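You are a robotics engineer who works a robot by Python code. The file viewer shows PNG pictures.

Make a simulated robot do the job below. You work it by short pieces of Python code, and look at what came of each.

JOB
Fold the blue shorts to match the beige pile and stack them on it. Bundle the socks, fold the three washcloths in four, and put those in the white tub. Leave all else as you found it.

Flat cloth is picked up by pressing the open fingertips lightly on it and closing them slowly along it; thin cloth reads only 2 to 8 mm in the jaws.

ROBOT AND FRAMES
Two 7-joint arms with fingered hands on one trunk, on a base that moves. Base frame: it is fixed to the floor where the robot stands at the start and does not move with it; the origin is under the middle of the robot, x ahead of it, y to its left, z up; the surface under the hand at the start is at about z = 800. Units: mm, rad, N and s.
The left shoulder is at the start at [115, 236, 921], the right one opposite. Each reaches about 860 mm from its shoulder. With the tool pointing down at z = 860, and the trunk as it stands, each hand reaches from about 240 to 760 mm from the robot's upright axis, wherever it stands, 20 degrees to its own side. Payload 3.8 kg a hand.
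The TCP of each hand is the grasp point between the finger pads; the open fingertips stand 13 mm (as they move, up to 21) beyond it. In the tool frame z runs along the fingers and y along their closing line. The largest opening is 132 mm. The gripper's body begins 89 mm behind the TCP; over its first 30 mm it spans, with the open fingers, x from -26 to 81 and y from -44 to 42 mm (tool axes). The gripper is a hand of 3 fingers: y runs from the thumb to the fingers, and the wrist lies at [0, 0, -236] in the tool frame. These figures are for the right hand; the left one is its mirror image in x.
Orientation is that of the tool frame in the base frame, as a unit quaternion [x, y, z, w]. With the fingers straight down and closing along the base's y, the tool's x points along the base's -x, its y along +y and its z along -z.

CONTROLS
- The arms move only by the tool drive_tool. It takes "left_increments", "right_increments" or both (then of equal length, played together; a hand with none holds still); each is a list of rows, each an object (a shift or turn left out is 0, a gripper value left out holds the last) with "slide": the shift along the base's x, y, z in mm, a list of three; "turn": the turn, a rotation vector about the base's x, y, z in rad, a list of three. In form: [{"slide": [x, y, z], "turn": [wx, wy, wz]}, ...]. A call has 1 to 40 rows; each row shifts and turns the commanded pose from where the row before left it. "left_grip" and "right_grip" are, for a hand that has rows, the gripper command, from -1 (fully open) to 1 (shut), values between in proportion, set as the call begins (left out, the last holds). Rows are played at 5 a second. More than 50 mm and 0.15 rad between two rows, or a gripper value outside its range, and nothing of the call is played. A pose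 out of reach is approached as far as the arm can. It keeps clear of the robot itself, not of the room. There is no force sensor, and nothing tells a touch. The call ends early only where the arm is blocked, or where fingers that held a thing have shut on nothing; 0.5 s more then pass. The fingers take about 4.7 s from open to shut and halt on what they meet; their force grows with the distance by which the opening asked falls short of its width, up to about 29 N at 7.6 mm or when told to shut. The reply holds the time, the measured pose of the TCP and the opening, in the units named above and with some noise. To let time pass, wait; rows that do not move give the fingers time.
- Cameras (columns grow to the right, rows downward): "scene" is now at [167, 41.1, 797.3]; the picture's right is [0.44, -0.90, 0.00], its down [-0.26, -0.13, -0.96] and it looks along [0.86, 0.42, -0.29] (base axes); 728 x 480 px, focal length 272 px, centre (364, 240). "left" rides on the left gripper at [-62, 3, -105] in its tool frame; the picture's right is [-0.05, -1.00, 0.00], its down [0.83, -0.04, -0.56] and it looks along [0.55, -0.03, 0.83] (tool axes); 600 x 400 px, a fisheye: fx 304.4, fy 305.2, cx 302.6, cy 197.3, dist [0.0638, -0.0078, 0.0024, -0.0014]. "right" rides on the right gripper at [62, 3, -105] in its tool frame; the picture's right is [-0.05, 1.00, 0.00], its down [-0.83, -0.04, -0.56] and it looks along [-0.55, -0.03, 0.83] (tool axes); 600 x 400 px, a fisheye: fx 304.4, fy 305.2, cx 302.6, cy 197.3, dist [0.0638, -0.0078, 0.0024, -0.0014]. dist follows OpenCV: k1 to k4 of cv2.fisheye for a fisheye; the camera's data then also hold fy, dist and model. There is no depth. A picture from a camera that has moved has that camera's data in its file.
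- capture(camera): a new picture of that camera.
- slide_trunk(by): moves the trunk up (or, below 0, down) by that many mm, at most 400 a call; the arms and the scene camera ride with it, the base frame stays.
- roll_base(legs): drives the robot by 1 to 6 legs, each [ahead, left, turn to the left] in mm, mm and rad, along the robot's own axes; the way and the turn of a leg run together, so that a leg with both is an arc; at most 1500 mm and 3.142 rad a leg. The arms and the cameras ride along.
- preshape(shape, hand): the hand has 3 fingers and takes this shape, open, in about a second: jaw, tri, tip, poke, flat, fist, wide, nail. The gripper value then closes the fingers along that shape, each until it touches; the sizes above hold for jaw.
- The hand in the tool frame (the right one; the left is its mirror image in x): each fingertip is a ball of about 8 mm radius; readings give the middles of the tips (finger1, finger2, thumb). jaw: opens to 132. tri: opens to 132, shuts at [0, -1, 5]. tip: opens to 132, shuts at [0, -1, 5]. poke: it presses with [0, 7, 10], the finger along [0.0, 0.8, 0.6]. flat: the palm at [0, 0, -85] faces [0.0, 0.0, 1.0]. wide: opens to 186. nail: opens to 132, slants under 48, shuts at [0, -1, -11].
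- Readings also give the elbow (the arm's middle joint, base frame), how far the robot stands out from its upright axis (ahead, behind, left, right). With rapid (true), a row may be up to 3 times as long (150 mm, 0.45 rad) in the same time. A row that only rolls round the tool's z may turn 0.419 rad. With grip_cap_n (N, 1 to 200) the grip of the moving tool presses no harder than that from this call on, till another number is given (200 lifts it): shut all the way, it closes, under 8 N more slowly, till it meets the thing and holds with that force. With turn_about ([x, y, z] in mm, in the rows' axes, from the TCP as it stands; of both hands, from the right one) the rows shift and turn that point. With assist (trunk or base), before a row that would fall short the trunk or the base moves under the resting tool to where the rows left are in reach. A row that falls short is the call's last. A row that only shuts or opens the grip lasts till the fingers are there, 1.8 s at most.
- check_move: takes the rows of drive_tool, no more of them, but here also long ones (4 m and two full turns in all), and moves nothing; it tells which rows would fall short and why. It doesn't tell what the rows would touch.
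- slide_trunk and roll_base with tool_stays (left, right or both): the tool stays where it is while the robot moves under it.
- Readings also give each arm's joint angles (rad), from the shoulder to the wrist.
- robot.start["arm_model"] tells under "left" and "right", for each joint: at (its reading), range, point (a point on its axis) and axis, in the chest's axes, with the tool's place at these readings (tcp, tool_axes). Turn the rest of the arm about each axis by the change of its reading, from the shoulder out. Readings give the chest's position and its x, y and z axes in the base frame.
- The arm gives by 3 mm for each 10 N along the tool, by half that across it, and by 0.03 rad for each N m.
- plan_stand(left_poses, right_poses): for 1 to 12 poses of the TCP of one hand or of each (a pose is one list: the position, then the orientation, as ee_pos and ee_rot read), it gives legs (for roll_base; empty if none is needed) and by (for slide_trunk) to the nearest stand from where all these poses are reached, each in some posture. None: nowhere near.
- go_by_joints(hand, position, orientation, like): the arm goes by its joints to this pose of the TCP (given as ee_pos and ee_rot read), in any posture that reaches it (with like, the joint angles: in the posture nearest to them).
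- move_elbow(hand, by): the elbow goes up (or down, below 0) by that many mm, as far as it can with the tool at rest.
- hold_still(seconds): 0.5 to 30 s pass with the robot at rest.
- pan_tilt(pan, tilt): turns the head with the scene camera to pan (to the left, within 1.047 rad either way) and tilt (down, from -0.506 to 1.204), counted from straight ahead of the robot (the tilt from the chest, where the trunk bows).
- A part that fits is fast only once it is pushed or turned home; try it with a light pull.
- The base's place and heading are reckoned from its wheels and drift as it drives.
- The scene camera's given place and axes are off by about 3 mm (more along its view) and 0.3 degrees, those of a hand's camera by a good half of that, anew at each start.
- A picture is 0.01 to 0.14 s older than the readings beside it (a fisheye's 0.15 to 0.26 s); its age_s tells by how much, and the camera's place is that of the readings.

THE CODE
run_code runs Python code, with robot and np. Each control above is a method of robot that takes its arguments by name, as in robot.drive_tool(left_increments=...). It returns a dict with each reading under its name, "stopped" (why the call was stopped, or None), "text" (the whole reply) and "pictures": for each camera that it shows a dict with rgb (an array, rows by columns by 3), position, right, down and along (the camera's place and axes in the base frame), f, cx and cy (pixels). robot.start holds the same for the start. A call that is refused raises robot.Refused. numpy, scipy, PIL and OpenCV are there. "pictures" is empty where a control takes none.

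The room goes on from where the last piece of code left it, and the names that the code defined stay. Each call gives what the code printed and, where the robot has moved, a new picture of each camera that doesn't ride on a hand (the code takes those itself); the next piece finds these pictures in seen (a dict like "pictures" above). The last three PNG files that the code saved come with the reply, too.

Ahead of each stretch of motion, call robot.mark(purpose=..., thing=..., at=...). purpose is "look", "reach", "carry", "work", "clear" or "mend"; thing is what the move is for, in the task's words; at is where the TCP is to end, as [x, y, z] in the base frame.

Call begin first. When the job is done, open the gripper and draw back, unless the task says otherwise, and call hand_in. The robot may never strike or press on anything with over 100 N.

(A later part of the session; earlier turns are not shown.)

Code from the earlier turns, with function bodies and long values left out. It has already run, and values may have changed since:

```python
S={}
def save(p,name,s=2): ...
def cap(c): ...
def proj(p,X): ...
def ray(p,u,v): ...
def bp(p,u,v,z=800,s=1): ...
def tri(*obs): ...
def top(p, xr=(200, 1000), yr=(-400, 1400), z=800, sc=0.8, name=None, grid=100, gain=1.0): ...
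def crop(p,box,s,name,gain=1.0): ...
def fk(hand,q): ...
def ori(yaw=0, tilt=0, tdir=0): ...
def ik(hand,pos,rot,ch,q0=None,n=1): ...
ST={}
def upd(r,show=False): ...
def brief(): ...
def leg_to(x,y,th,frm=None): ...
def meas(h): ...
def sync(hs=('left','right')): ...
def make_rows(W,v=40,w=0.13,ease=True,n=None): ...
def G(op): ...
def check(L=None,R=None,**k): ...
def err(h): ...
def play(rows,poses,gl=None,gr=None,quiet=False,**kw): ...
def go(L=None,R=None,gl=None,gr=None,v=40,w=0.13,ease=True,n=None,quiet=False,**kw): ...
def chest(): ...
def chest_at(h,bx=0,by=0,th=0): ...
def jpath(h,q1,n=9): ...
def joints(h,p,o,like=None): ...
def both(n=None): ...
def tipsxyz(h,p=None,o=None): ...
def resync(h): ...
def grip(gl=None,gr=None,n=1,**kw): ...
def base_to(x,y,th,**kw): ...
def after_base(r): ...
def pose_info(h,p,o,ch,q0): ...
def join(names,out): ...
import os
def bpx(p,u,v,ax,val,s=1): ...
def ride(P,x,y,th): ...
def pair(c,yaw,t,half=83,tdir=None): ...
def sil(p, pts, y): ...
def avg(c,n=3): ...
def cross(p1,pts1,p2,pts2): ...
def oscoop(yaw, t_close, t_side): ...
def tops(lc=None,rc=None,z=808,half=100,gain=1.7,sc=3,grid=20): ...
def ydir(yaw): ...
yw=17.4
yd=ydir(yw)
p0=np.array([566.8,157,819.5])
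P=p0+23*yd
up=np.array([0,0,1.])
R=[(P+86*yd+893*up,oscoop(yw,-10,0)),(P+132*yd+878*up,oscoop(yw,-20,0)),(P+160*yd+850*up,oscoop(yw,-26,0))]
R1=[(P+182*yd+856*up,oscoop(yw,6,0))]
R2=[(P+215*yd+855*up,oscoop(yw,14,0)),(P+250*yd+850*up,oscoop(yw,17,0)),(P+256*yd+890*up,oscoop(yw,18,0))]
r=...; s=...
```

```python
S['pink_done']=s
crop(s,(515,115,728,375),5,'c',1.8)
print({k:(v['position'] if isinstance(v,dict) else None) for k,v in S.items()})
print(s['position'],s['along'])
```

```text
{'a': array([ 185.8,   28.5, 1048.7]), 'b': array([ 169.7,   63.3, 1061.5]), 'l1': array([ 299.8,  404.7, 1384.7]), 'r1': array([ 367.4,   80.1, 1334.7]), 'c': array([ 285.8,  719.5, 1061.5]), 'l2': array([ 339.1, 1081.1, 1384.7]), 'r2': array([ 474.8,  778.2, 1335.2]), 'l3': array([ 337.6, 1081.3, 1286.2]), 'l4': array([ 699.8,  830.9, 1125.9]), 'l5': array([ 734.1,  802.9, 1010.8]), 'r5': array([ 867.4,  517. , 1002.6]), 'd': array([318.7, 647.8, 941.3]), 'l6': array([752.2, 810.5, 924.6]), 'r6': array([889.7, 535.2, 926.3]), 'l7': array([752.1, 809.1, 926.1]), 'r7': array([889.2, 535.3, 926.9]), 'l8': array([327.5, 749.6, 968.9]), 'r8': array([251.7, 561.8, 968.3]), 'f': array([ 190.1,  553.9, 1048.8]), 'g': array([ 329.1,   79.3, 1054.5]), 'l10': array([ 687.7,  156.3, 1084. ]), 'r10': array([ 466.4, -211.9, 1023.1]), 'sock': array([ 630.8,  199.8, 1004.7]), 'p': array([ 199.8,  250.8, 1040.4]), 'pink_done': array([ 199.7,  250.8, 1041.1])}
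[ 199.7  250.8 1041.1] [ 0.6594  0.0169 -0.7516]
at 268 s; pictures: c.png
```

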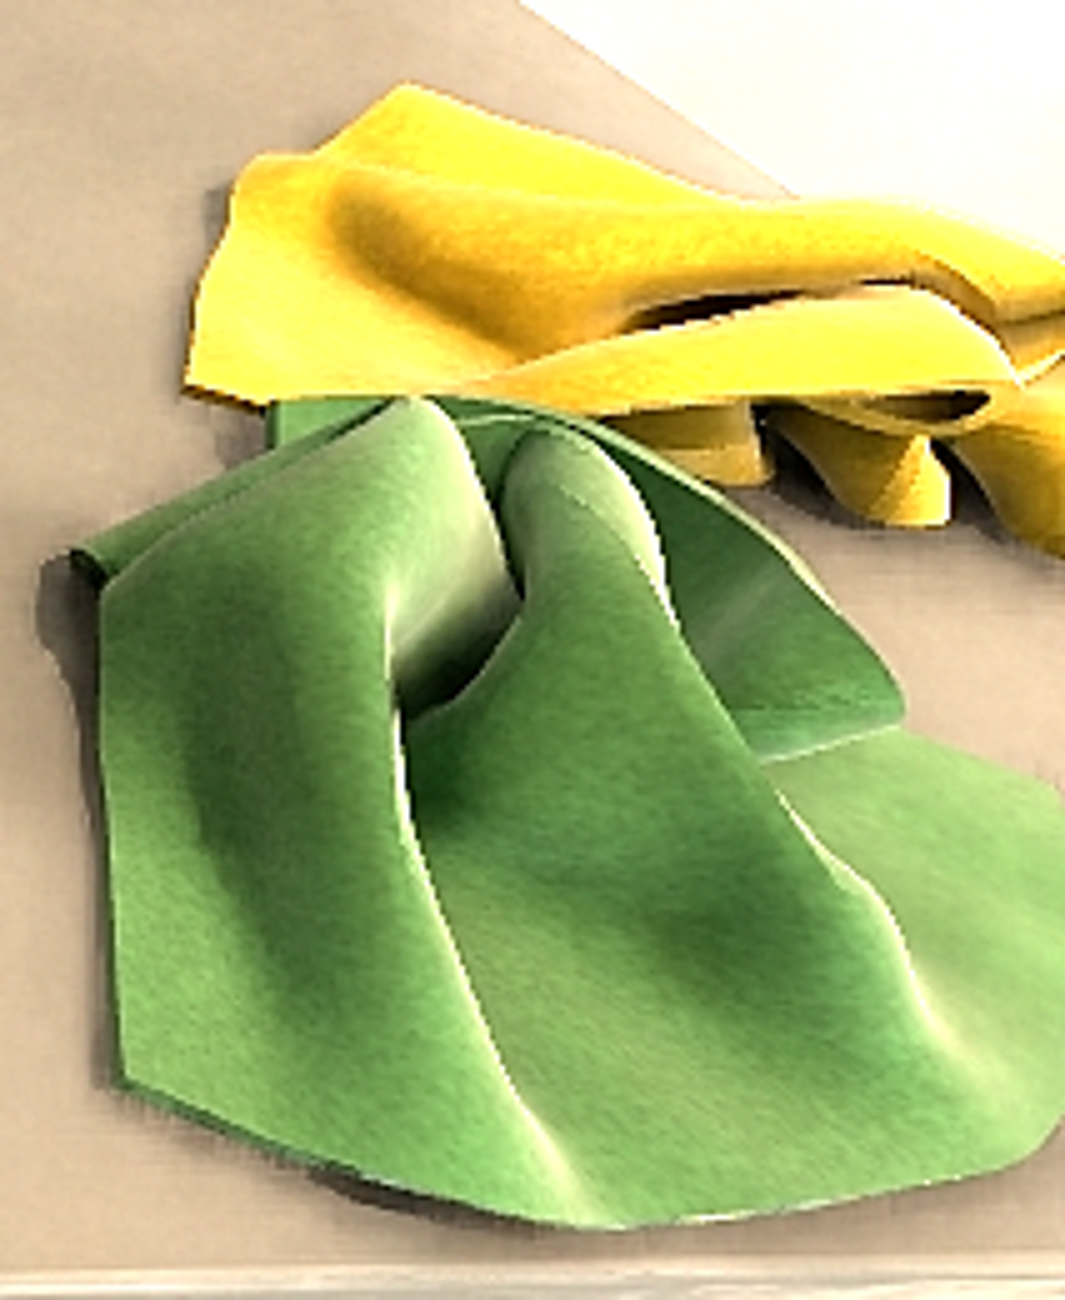

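```python
robot.mark(purpose="reach", thing="green washcloth", at=[340,0,900])
base_to(0,0,0.036)
s=avg('scene'); S['gr0']=s
crop(s,(230,120,530,380),4,'c',1.8)
top(s,xr=(250,700),yr=(-280,170),z=808,sc=2.4,name='t',grid=50,gain=1.7)
```

```text
left [463.1, 328.2, 949.5] [0.694, 0.72, 0.003, -0.001] open 43.9 q [1.276, 1.244, -1.089, 1.696, -1.573, 1.543, -2.412] elbow [215.0, 492.9, 1194.9]
right [474.7, 171.6, 890.0] [-0.144, 0.977, 0.153, -0.023] open 50.4 q [1.475, 0.113, -1.087, 0.944, 1.447, -1.368, -0.782] elbow [336.0, -151.0, 1118.9]
t 270.5 base [2.1, 3.1, 0.034] trunk [-482.0, 0.0]
at 270 s; pictures: scene, c.png, t.png
```

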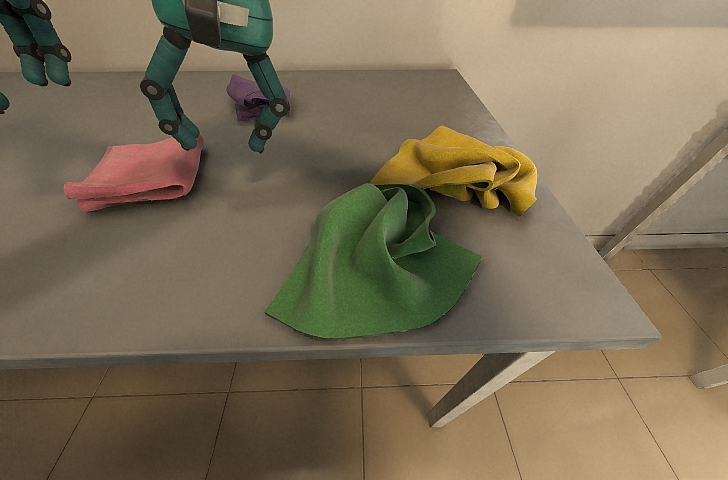

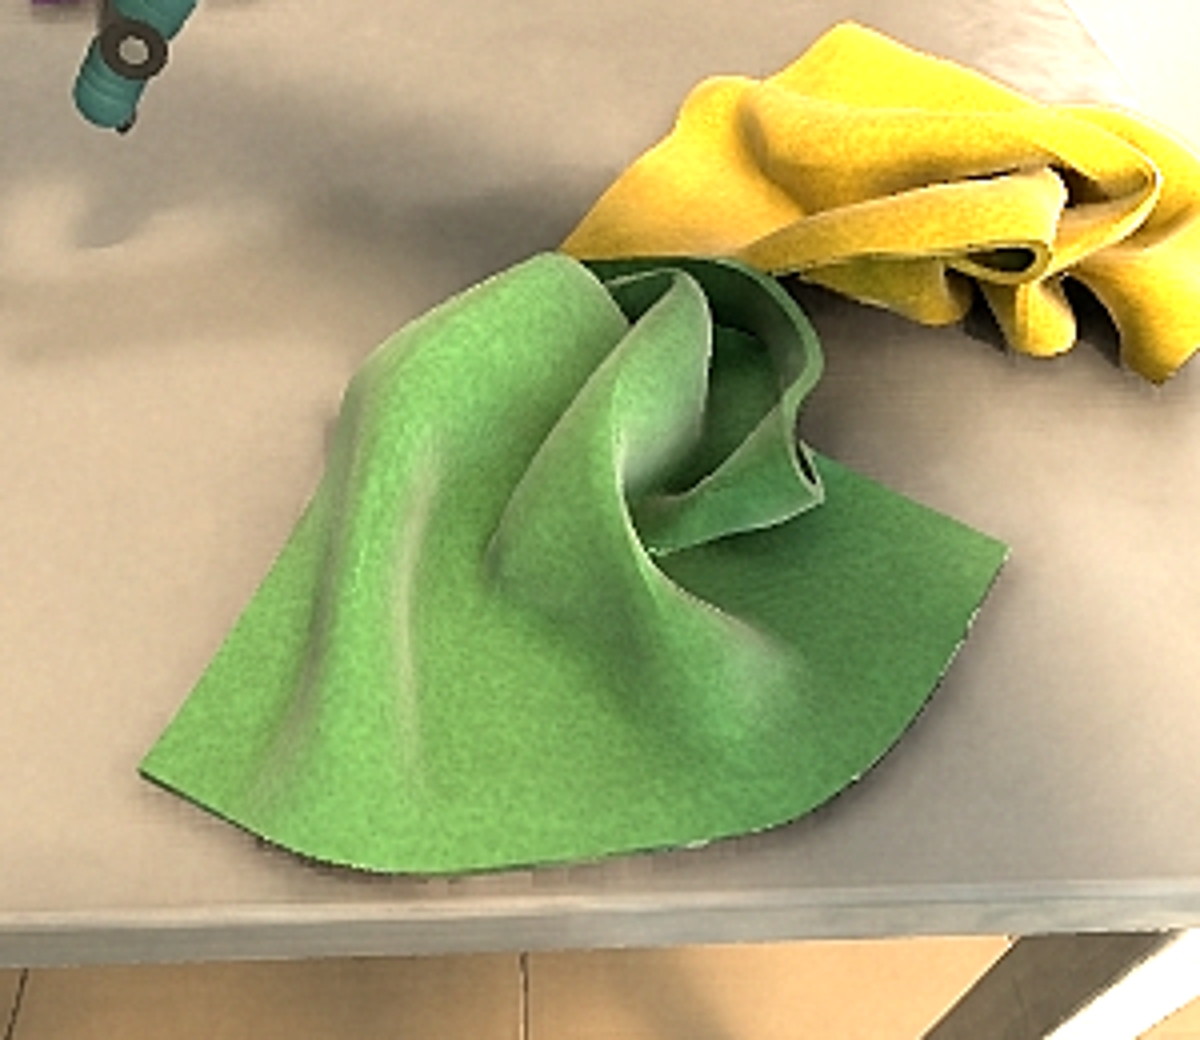

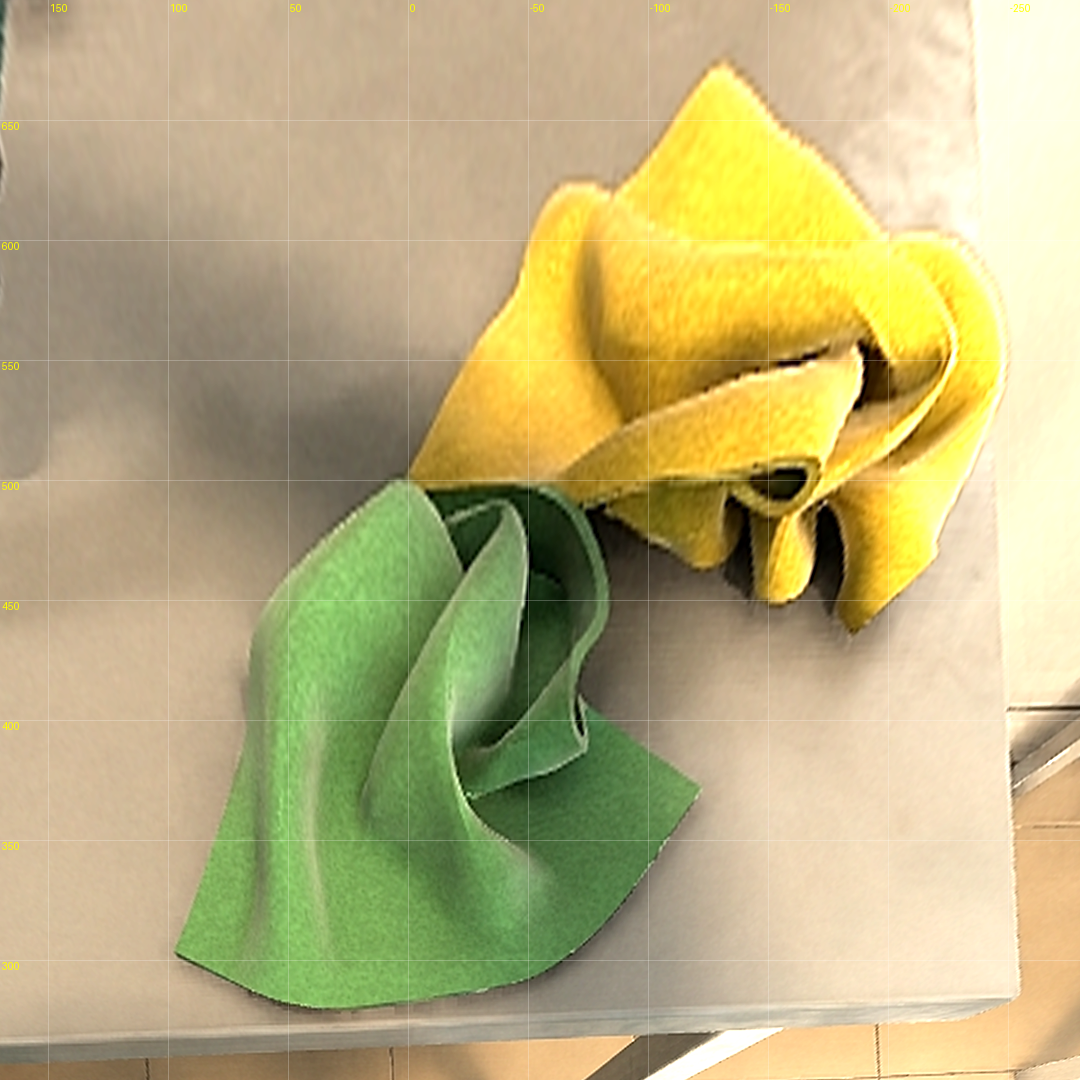

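```python
a=S['pink_done']; b=S['gr0']
def A_(u,v): return (a,515+(u+.5)/5-.5,115+(v+.5)/5-.5)
def B_(u,v): return (b,230+(u+.5)/4-.5,120+(v+.5)/4-.5)
print('cornerA',tri(A_(120,1080),B_(140,772)))
print('flap corner',tri(A_(905,722),B_(822,497)))
print('peak1',tri(A_(415,397),B_(552,253)))
print('peak2',tri(A_(545,428),B_(680,270)))
print('yellow far corner',tri(A_(407,83),B_(848,22)))
print('yellow near corner',bp(*A_(188,385),806))
for k in ('a','b','g'):
    top(S[k],xr=(250,700),yr=(-280,170),z=808,sc=1.4,name='t'+k,grid=50,gain=1.7)
join(['ta','tg'],'j')
for k in 'abg': os.remove('t'+k+'.png')
top(S['r10'],xr=(250,700),yr=(-280,170),z=808,sc=2,name='t',grid=50,gain=1.7)
```

```text
cornerA (array([303.3,  97.6, 805.6]), [0.4, 0.4])
flap corner (array([368.1, -66.2, 831.3]), [0.4, 0.4])
peak1 (array([439.2,   2.8, 852.4]), [0.7, 0.7])
peak2 (array([443. , -34.4, 842.7]), [1.8, 1.8])
yellow far corner (array([ 642.2, -122.3,  822. ]), [0.6, 0.6])
yellow near corner [500.29972926   1.8153822  806.        ]
at 270 s; pictures: j.png, t.png
```

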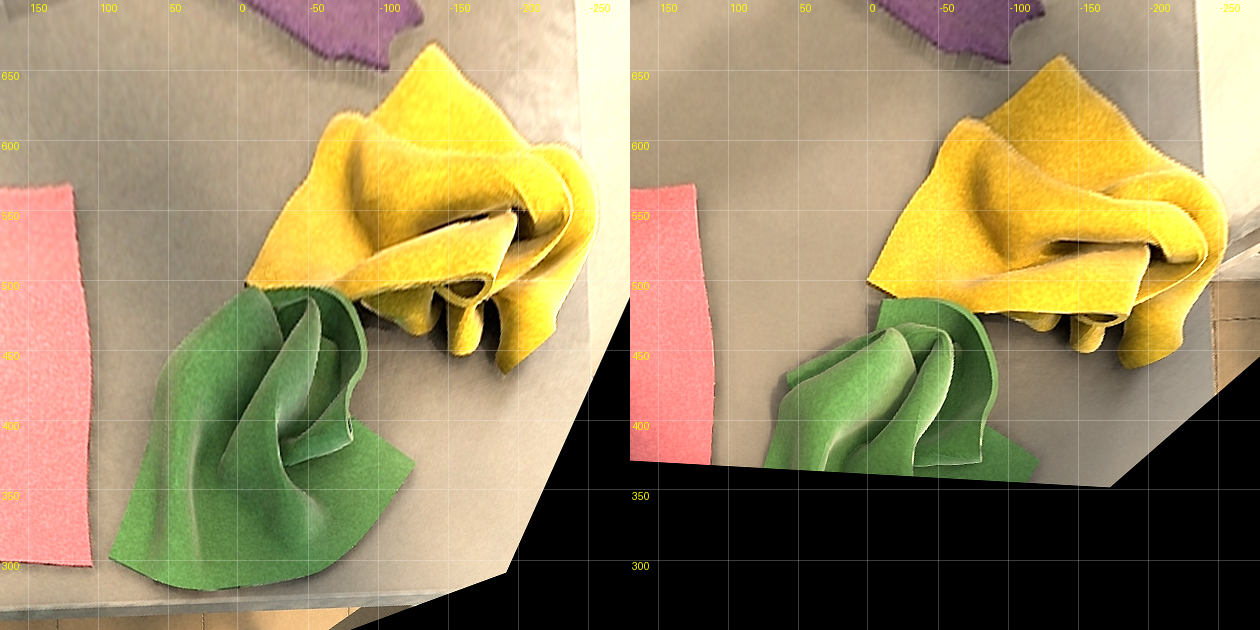

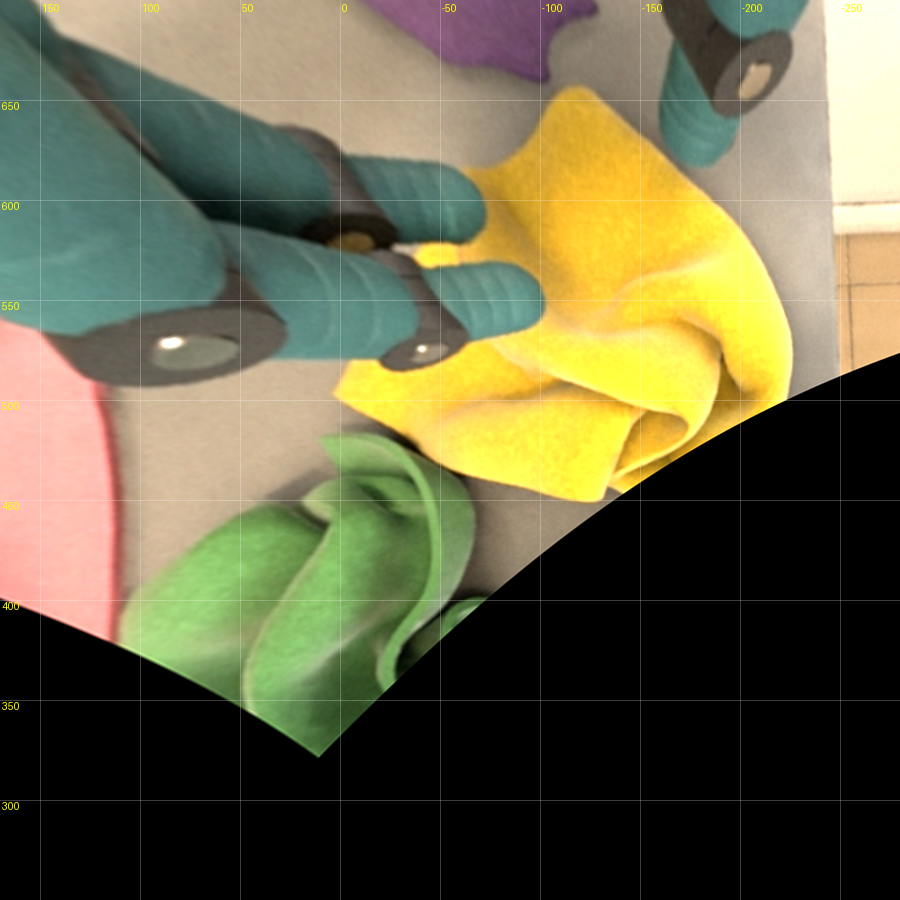

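```python
robot.mark(purpose="reach", thing="green washcloth", at=[332,68,820])
L=[((400,230,925),ori(-95)),((332,68,855),ori(-104))]
R=[((450,-20,925),ori(-10,6,90)),((385,-160,885),oscoop(-38,0,-8))]
r=check(L=L,R=R,v=40)
if 'every row' in r['text']:
    go(L=L,R=R,gl=44,gr=16,v=40)
    l,r=tops(lc=(340,60),rc=(380,-90),half=75,sc=4,gain=2.2)
    save(l,'left'); save(r,'right')
```

```text
12 rows: every row is in reach
left fingertips at the last pose, as now bent (base frame): [[358.0, 49.0, 851.0], [364.0, 72.0, 851.0], [302.0, 75.0, 852.0]]
right fingertips at the last pose, as now bent (base frame): [[395.0, -126.0, 882.0], [414.0, -141.0, 879.0], [363.0, -187.0, 881.0]]
left [332.3, 67.9, 855.8] err [ 0.3 -0.1  0.8] [-0.002 -0.001  0.003] open 43.9 tips [[-12.1, 30.2, 4.2], [11.7, 29.7, 4.7], [-1.4, -30.7, 4.1]] q [1.264, 0.695, -1.276, 2.056, -1.874, 1.552, -1.822]
right [384.9, -159.9, 885.6] err [-0.1  0.1  0.6] [-0.002 -0.002  0.004] open 16.6 tips [[11.8, 15.6, 4.9], [-11.7, 15.5, 5.2], [-0.6, -17.2, 3.9]] q [1.098, 1.002, -1.007, 1.977, 1.475, -1.564, 0.278]
t 273.9 trunk [-482.0, 0.0]
at 274 s; pictures: scene, j.png, left.png, right.png
```

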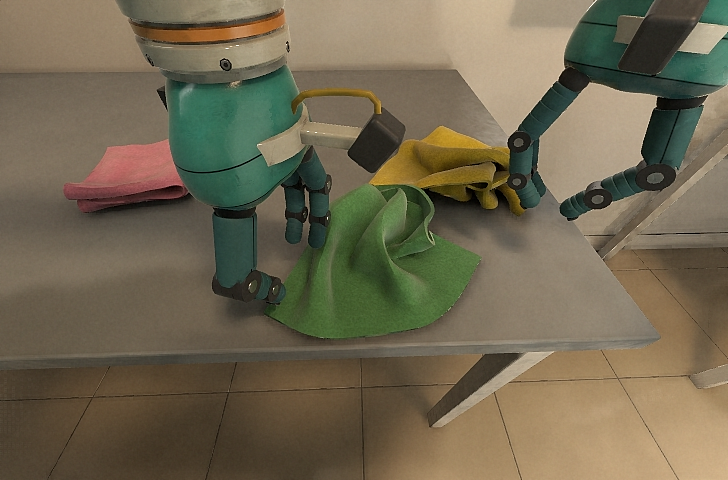

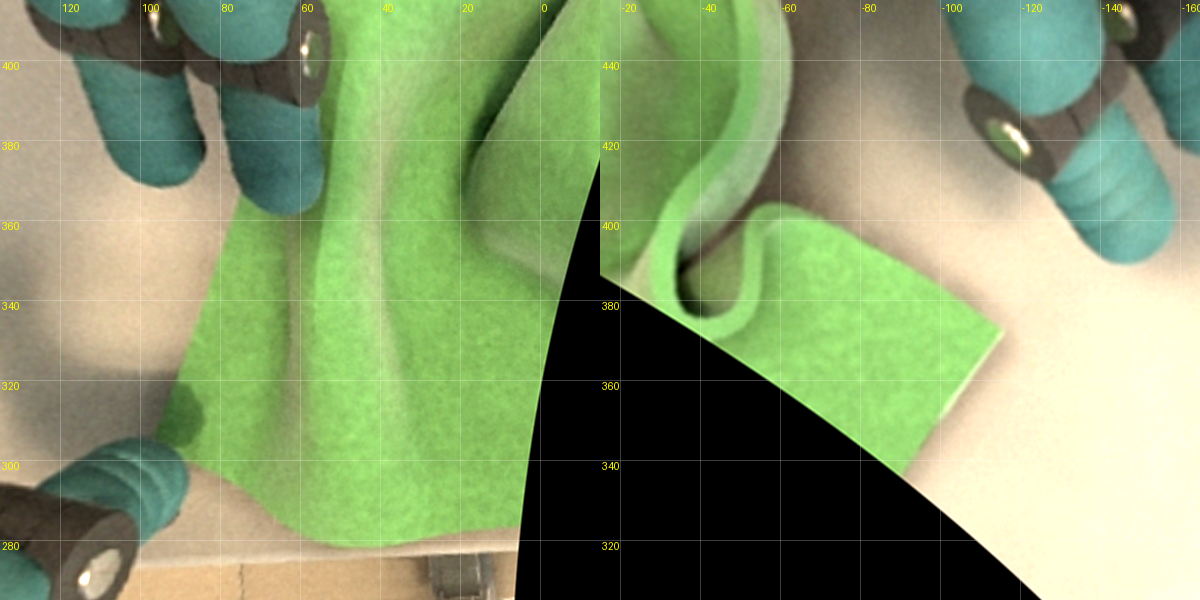

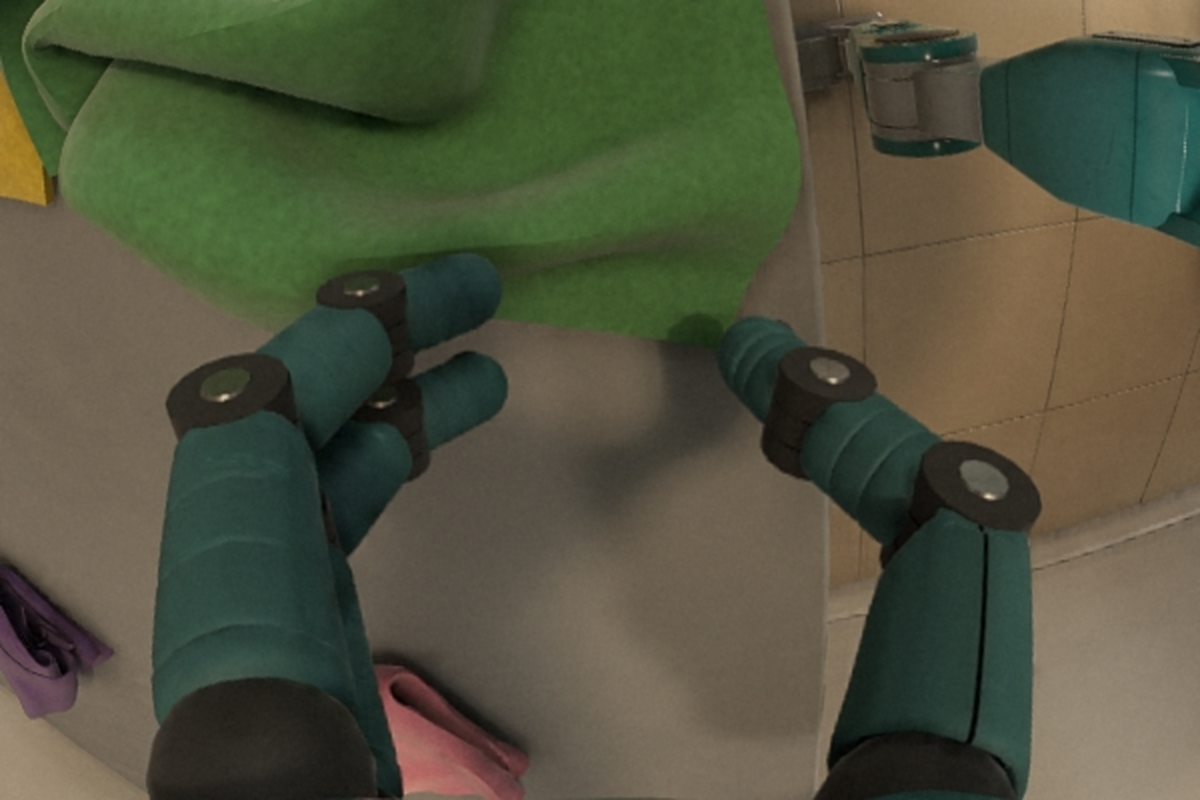

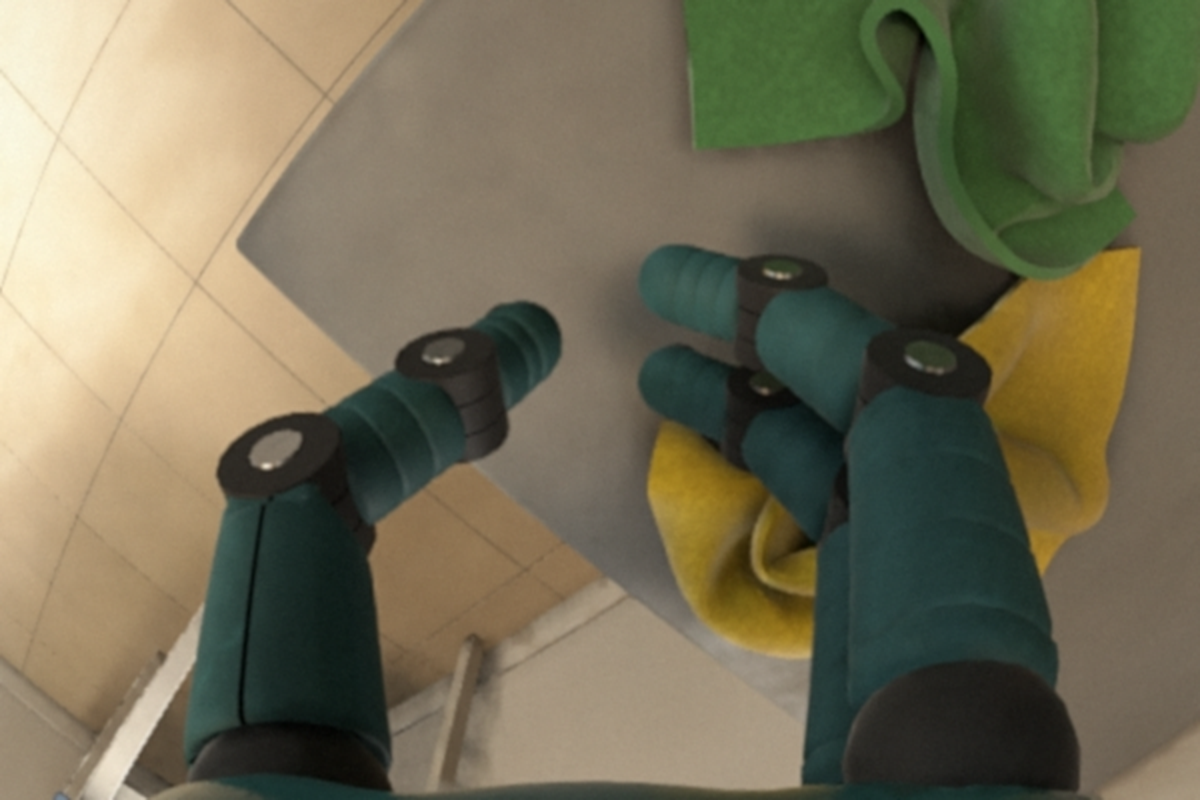

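```python
def toppinch(h,p,yaw,op=44,z=818.3,t=2,ts=0,shift=20,down=True):
    p=np.array([p[0],p[1],z],float); yd=ydir(yaw); o=oscoop(yaw,t,ts); k='L' if h=='left' else 'R'; g='gl' if h=='left' else 'gr'
    if down: go(**{k:[(p,o)]},v=9)
    go(**{k:[(p+shift*yd,o)],g:0},n=int(np.ceil(op/5.6)),ease=False,quiet=True)
    grip(**{g:0},n=2)
toppinch('left',(330,65),-104)
l=cap('left'); save(l,'left')
```

```text
left [329.8, 64.3, 820.8] err [-0.2 -0.7  2.5] [-0.002 -0.005 -0.004] open 43.9 tips [[-12.1, 30.2, 4.2], [11.7, 29.7, 4.7], [-1.4, -30.7, 4.1]] q [1.213, 0.67, -1.337, 2.042, -1.995, 1.499, -1.812]
t 275.4 trunk [-482.0, 0.0]
left [349.7, 59.6, 820.5] err [ 0.3 -0.6  2.2] [-0.    -0.004 -0.004] open 2.9 [[-12.0, 5.3, 4.3], [11.5, 2.9, 5.1], [0.2, -13.3, 4.1]]
t 278.2
at 278 s; pictures: scene, left.png
```

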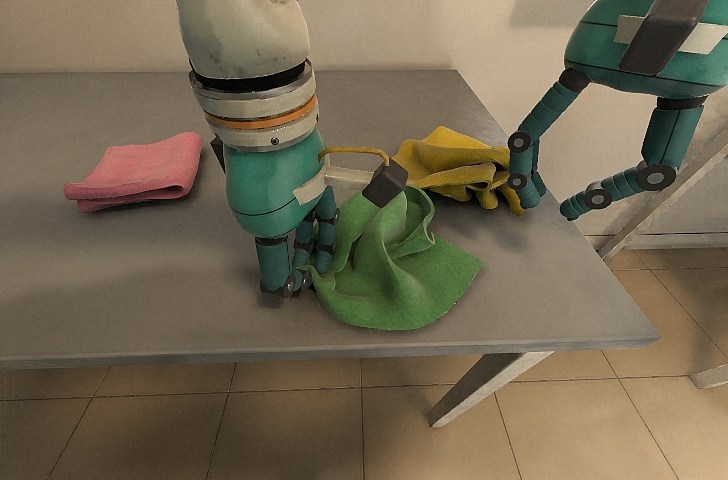

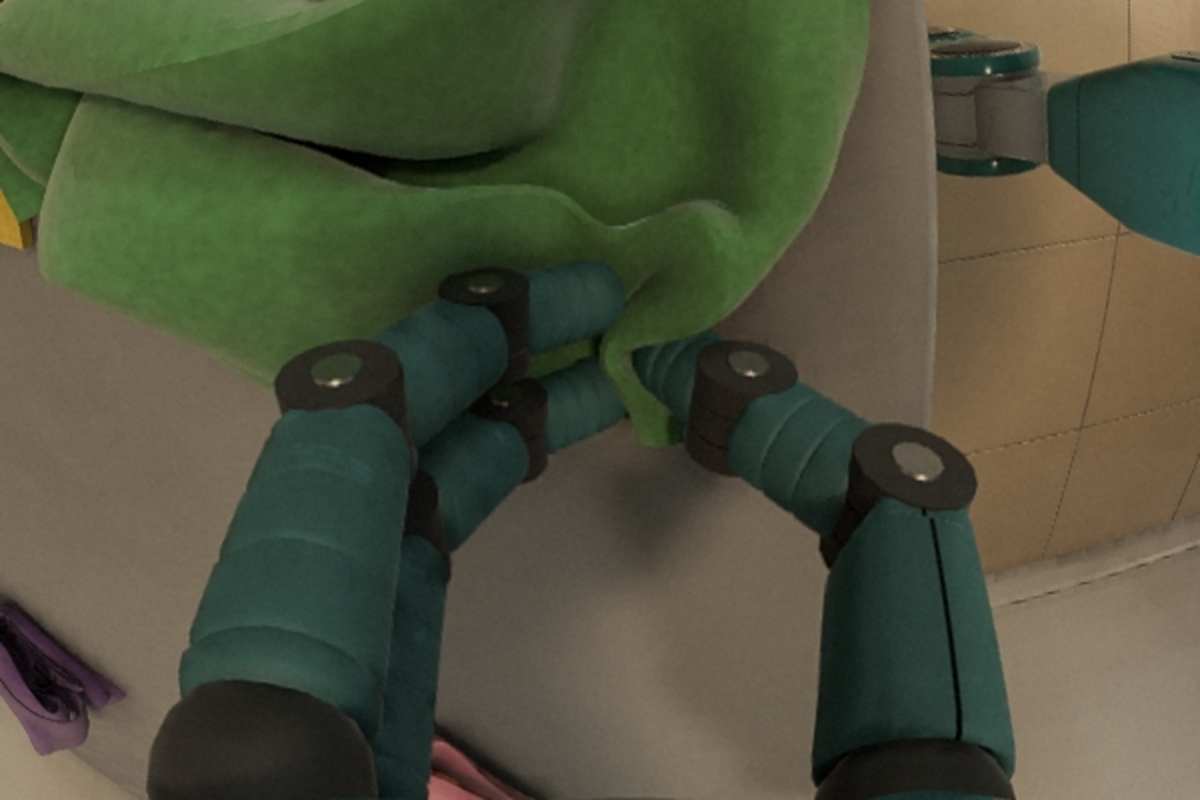

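```python
robot.mark(purpose="reach", thing="green washcloth", at=[372,-86,820])
L=[((350,75,836),oscoop(-90,2,24))]
R=[((370,-100,858),oscoop(-36,5,-3))]
r=check(L=L,R=R,v=20,w=0.1)
if 'every row' in r['text']:
    go(L=L,R=R,v=20,w=0.1)
    r=cap('right'); save(r,'right'); top(r,xr=(310,460),yr=(-150,0),z=808,sc=5,grid=20,name='t',gain=2.2)
```

```text
7 rows: every row is in reach
left fingertips at the last pose, as now bent (base frame): [[356.0, 62.0, 838.0], [353.0, 84.0, 827.0], [337.0, 73.0, 833.0]]
right fingertips at the last pose, as now bent (base frame): [[369.0, -80.0, 855.0], [388.0, -95.0, 854.0], [360.0, -113.0, 853.0]]
left [350.3, 74.9, 836.6] err [ 0.3 -0.1  0.6] [ 0.001 -0.007 -0.001] open 2.9 tips [[-11.5, 5.5, 3.9], [11.2, 2.5, 3.9], [0.2, -13.3, 2.4]] q [0.991, 0.93, -1.133, 2.1, -1.902, 1.121, -1.864]
right [369.9, -99.9, 859.1] err [-0.1  0.1  1.1] [-0.003  0.002 -0.003] open 16.6 tips [[11.8, 15.6, 4.9], [-11.7, 15.5, 5.2], [-0.6, -17.2, 3.9]] q [1.103, 0.867, -1.098, 2.063, 1.264, -1.51, 0.457]
t 280.5 trunk [-482.0, 0.0]
at 280 s; pictures: scene, right.png, t.png
```

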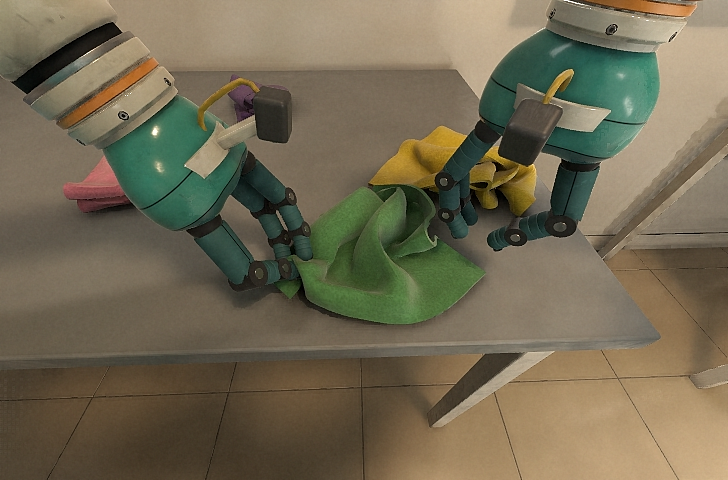

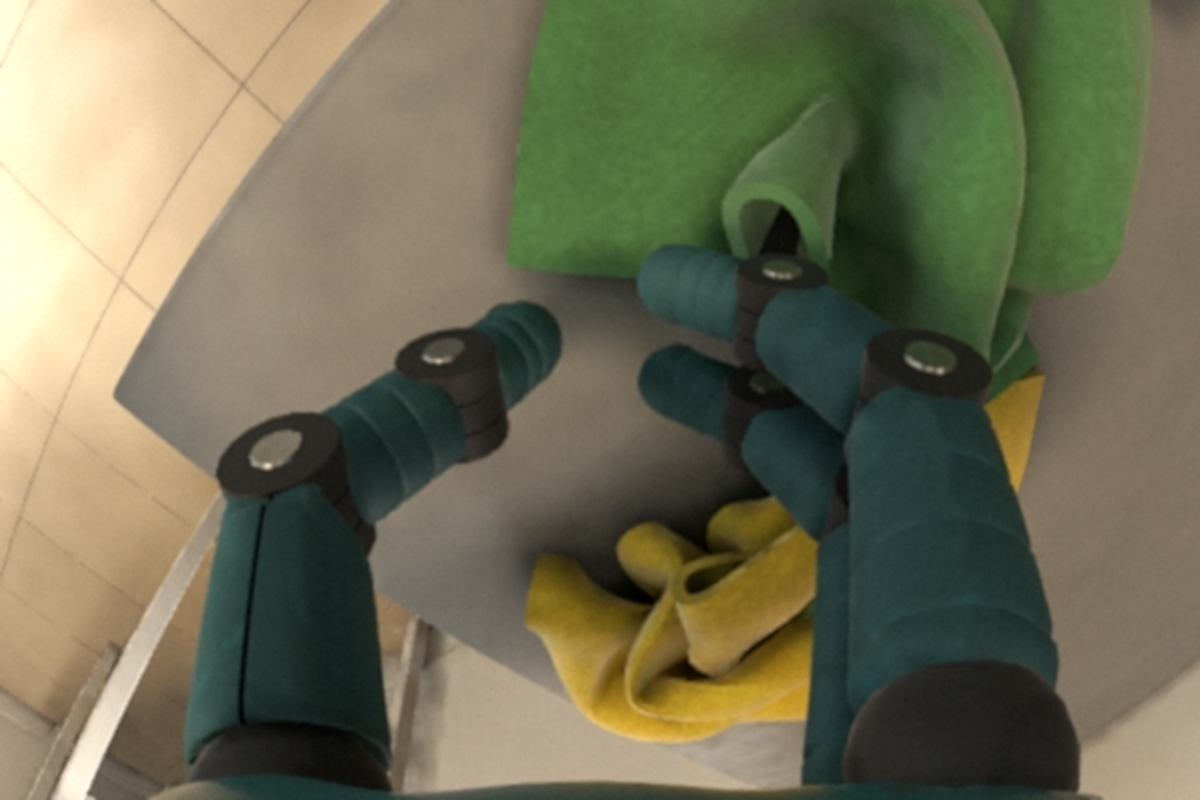

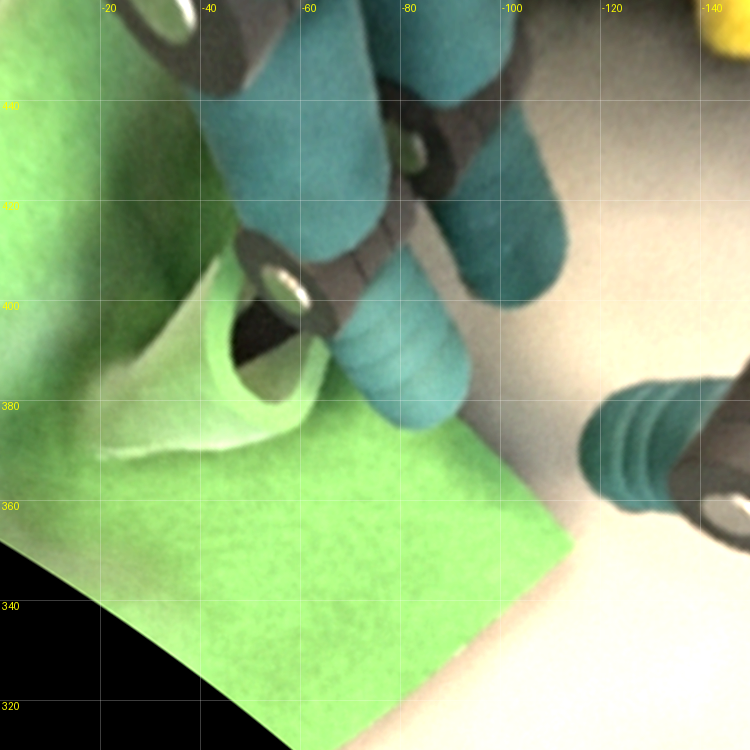

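```python
yw=-48; yd=ydir(yw); p=np.array([354.7,-82.5,819.6])
go(R=[(p+[0,0,16],oscoop(yw,6,0)),(p,oscoop(yw,6,0))],v=10,quiet=True)
go(R=[(p+10*yd+[0,0,1],oscoop(yw,6,0)),(p+14*yd+[0,0,-1.3],oscoop(yw,2,0))],gr=44,n=6,ease=False)
r=cap('right'); save(r,'right')
```

```text
right [365.6, -73.0, 820.3] err [0.5 0.1 2. ] [-0.002 -0.001  0.002] open 38.2 tips [[11.9, 26.4, 5.3], [-11.9, 26.8, 5.0], [0.1, -26.8, 4.4]] q [1.086, 0.714, -1.168, 1.981, 1.126, -1.567, 0.721]
t 283.9 trunk [-482.0, 0.0]
at 284 s; pictures: scene, right.png
```

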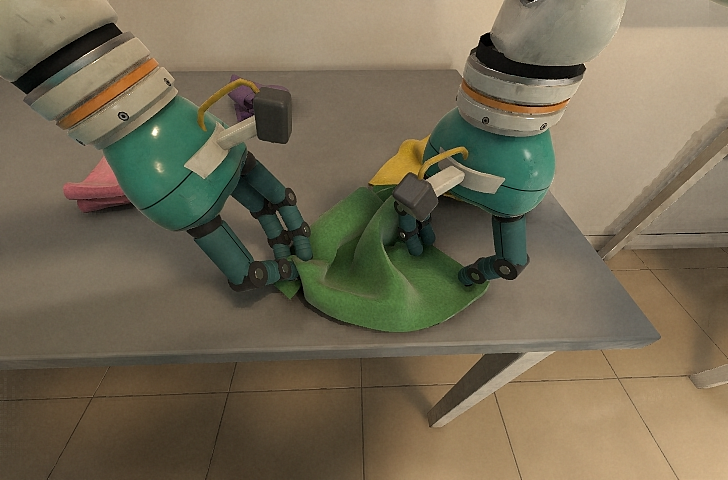

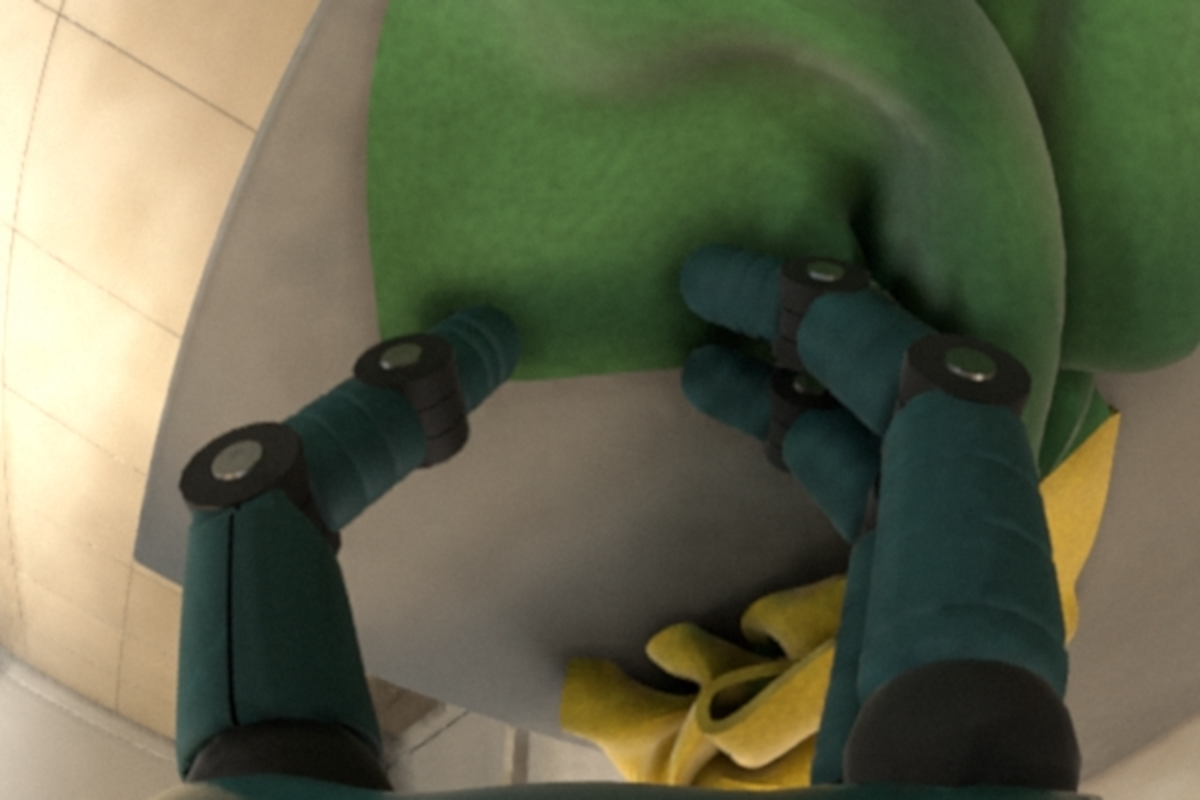

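```python
r0=robot.capture(camera='right'); upd(r0); r=r0['pictures']['right']; print(ST['right_opening'], tipsxyz('right'))
top(r,xr=(290,440),yr=(-150,0),z=808,sc=5,grid=20,name='t',gain=2.2)
s=avg('scene'); crop(s,(270,170,550,350),4,'c',1.8)
```

```text
38.2 [[377.3 -46.4 815.9]
 [393.6 -63.8 816.2]
 [345.8 -90.8 815. ]]
at 284 s; pictures: t.png, c.png
```

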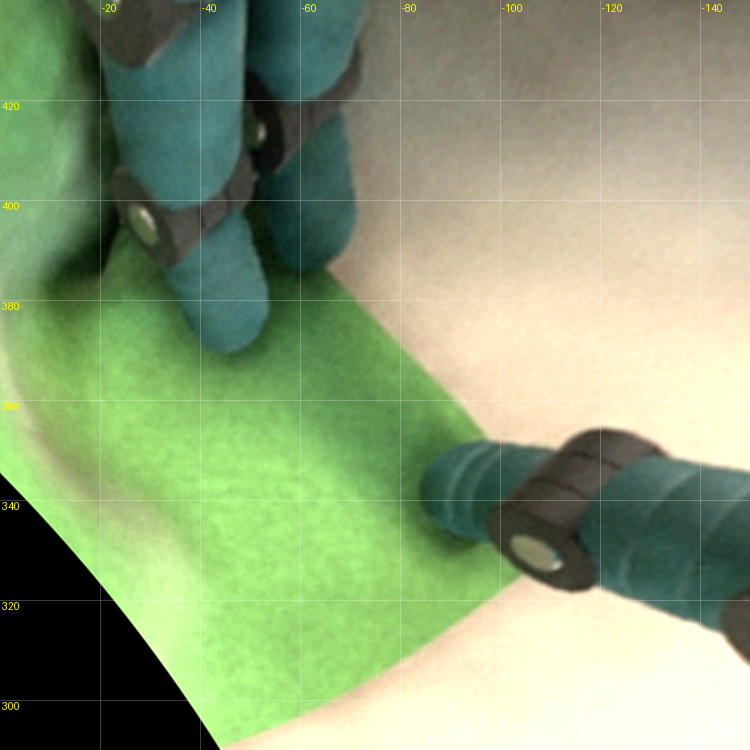

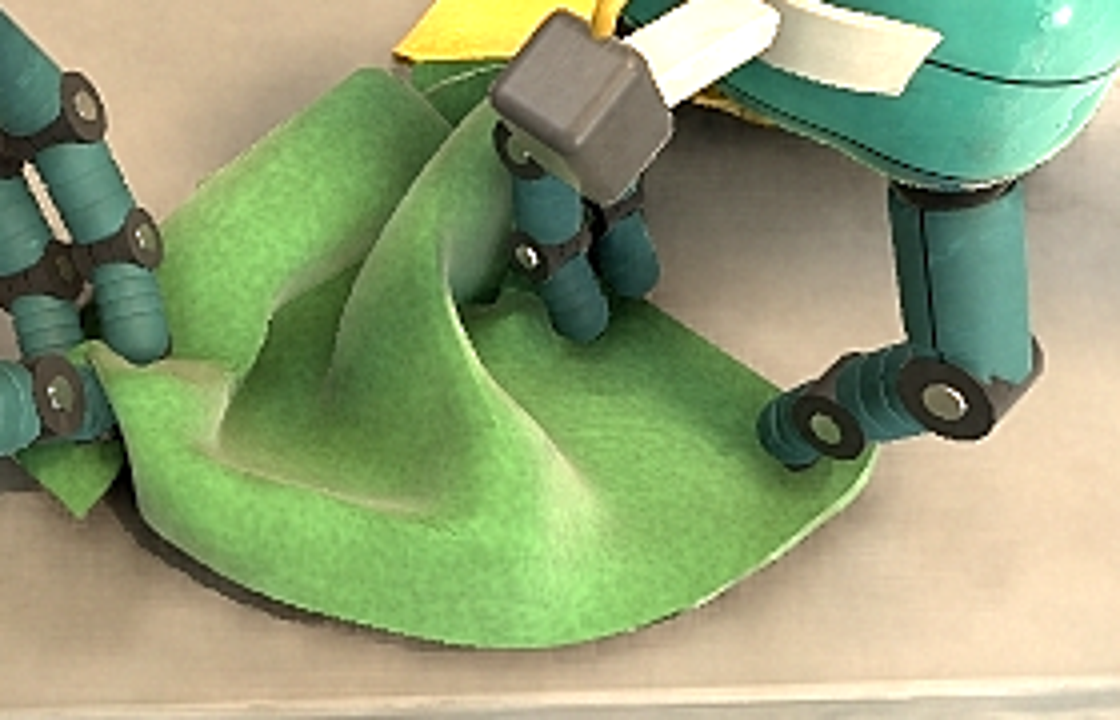

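```python
o=oscoop(yw,2,0)
go(R=[((362,-73.5,828),o),((351,-75,828),o),((349.5,-75.3,818.3),o)],gr=45,v=7)
toppinch('right',(349.5,-75.3),yw,op=45,shift=14,down=False)
r=cap('right'); save(r,'right')
```

```text
right [349.6, -75.3, 820.6] err [0.1 0.  2.3] [-0.002 -0.001  0.002] open 43.9 tips [[11.8, 29.9, 6.4], [-12.5, 30.2, 5.4], [-0.1, -31.2, 3.8]] q [1.068, 0.724, -1.173, 2.04, 1.112, -1.581, 0.763]
t 285.8 trunk [-482.0, 0.0]
right [360.7, -65.9, 820.8] err [0.8 0.  2.5] [ 0.001 -0.003  0.002] open 0.0 [[11.8, 5.6, 6.2], [-11.6, 6.8, 4.3], [0.4, -9.3, 3.9]]
t 288.8
at 289 s; pictures: scene, right.png
```

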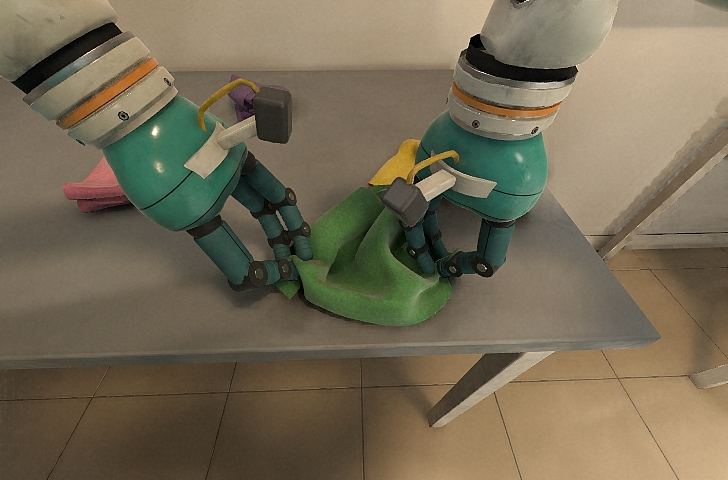

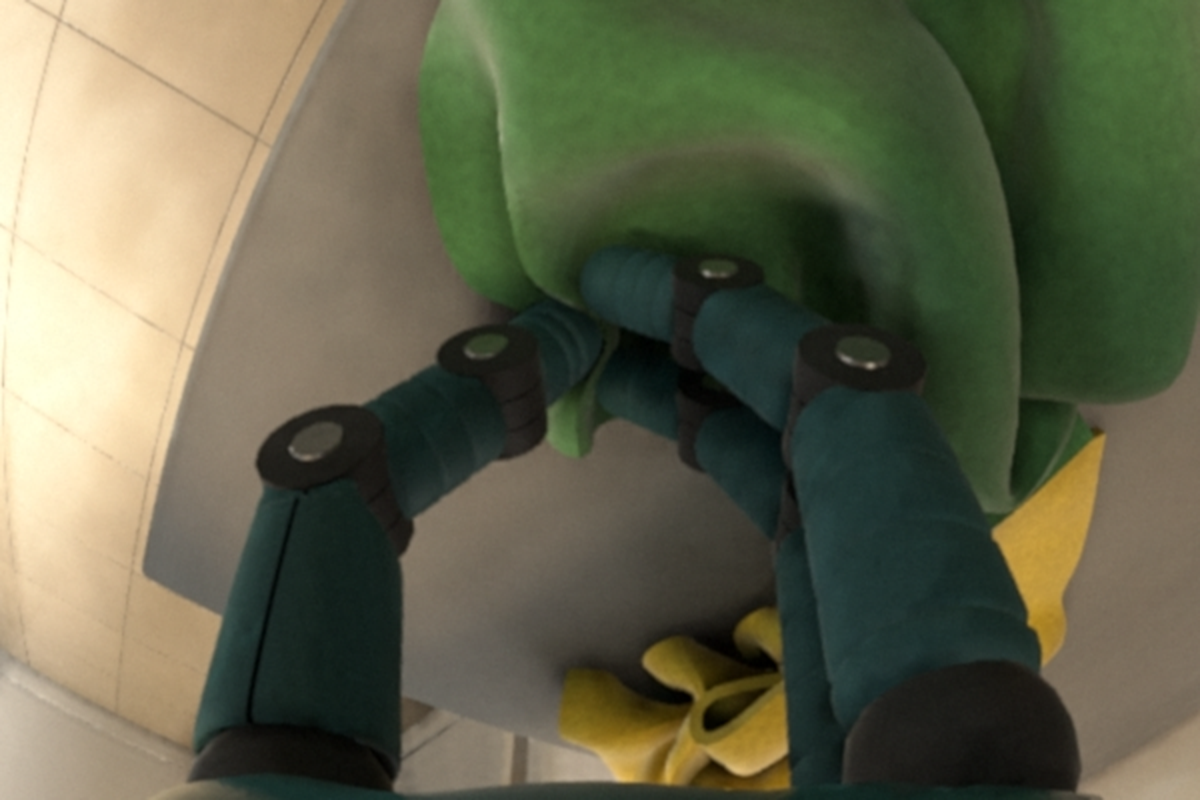

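```python
robot.mark(purpose="work", thing="green washcloth", at=[420,20,1100])
go(L=[((352,92,868),oscoop(-88,2,15))],R=[((358,-82,865),oscoop(-68,2,-8))],v=12)
l,r=both()
```

```text
left [351.0, 91.8, 868.7] err [-1.  -0.2  0.7] [-0.001  0.001 -0.003] open 2.9 tips [[-11.5, 5.5, 3.9], [11.2, 2.5, 3.9], [0.2, -13.3, 2.4]] q [1.114, 0.927, -1.133, 2.142, -1.862, 1.311, -1.737]
right [358.6, -82.8, 865.2] err [ 0.6 -0.8  0.2] [ 0.003 -0.005  0.001] open 0.0 tips [[11.8, 3.8, 5.4], [-11.7, 5.0, 4.9], [0.4, -9.3, 3.9]] q [1.028, 0.812, -0.991, 2.08, 1.253, -1.573, 1.012]
t 290.5 trunk [-482.0, 0.0]
at 291 s; pictures: scene, left.png, right.png
```

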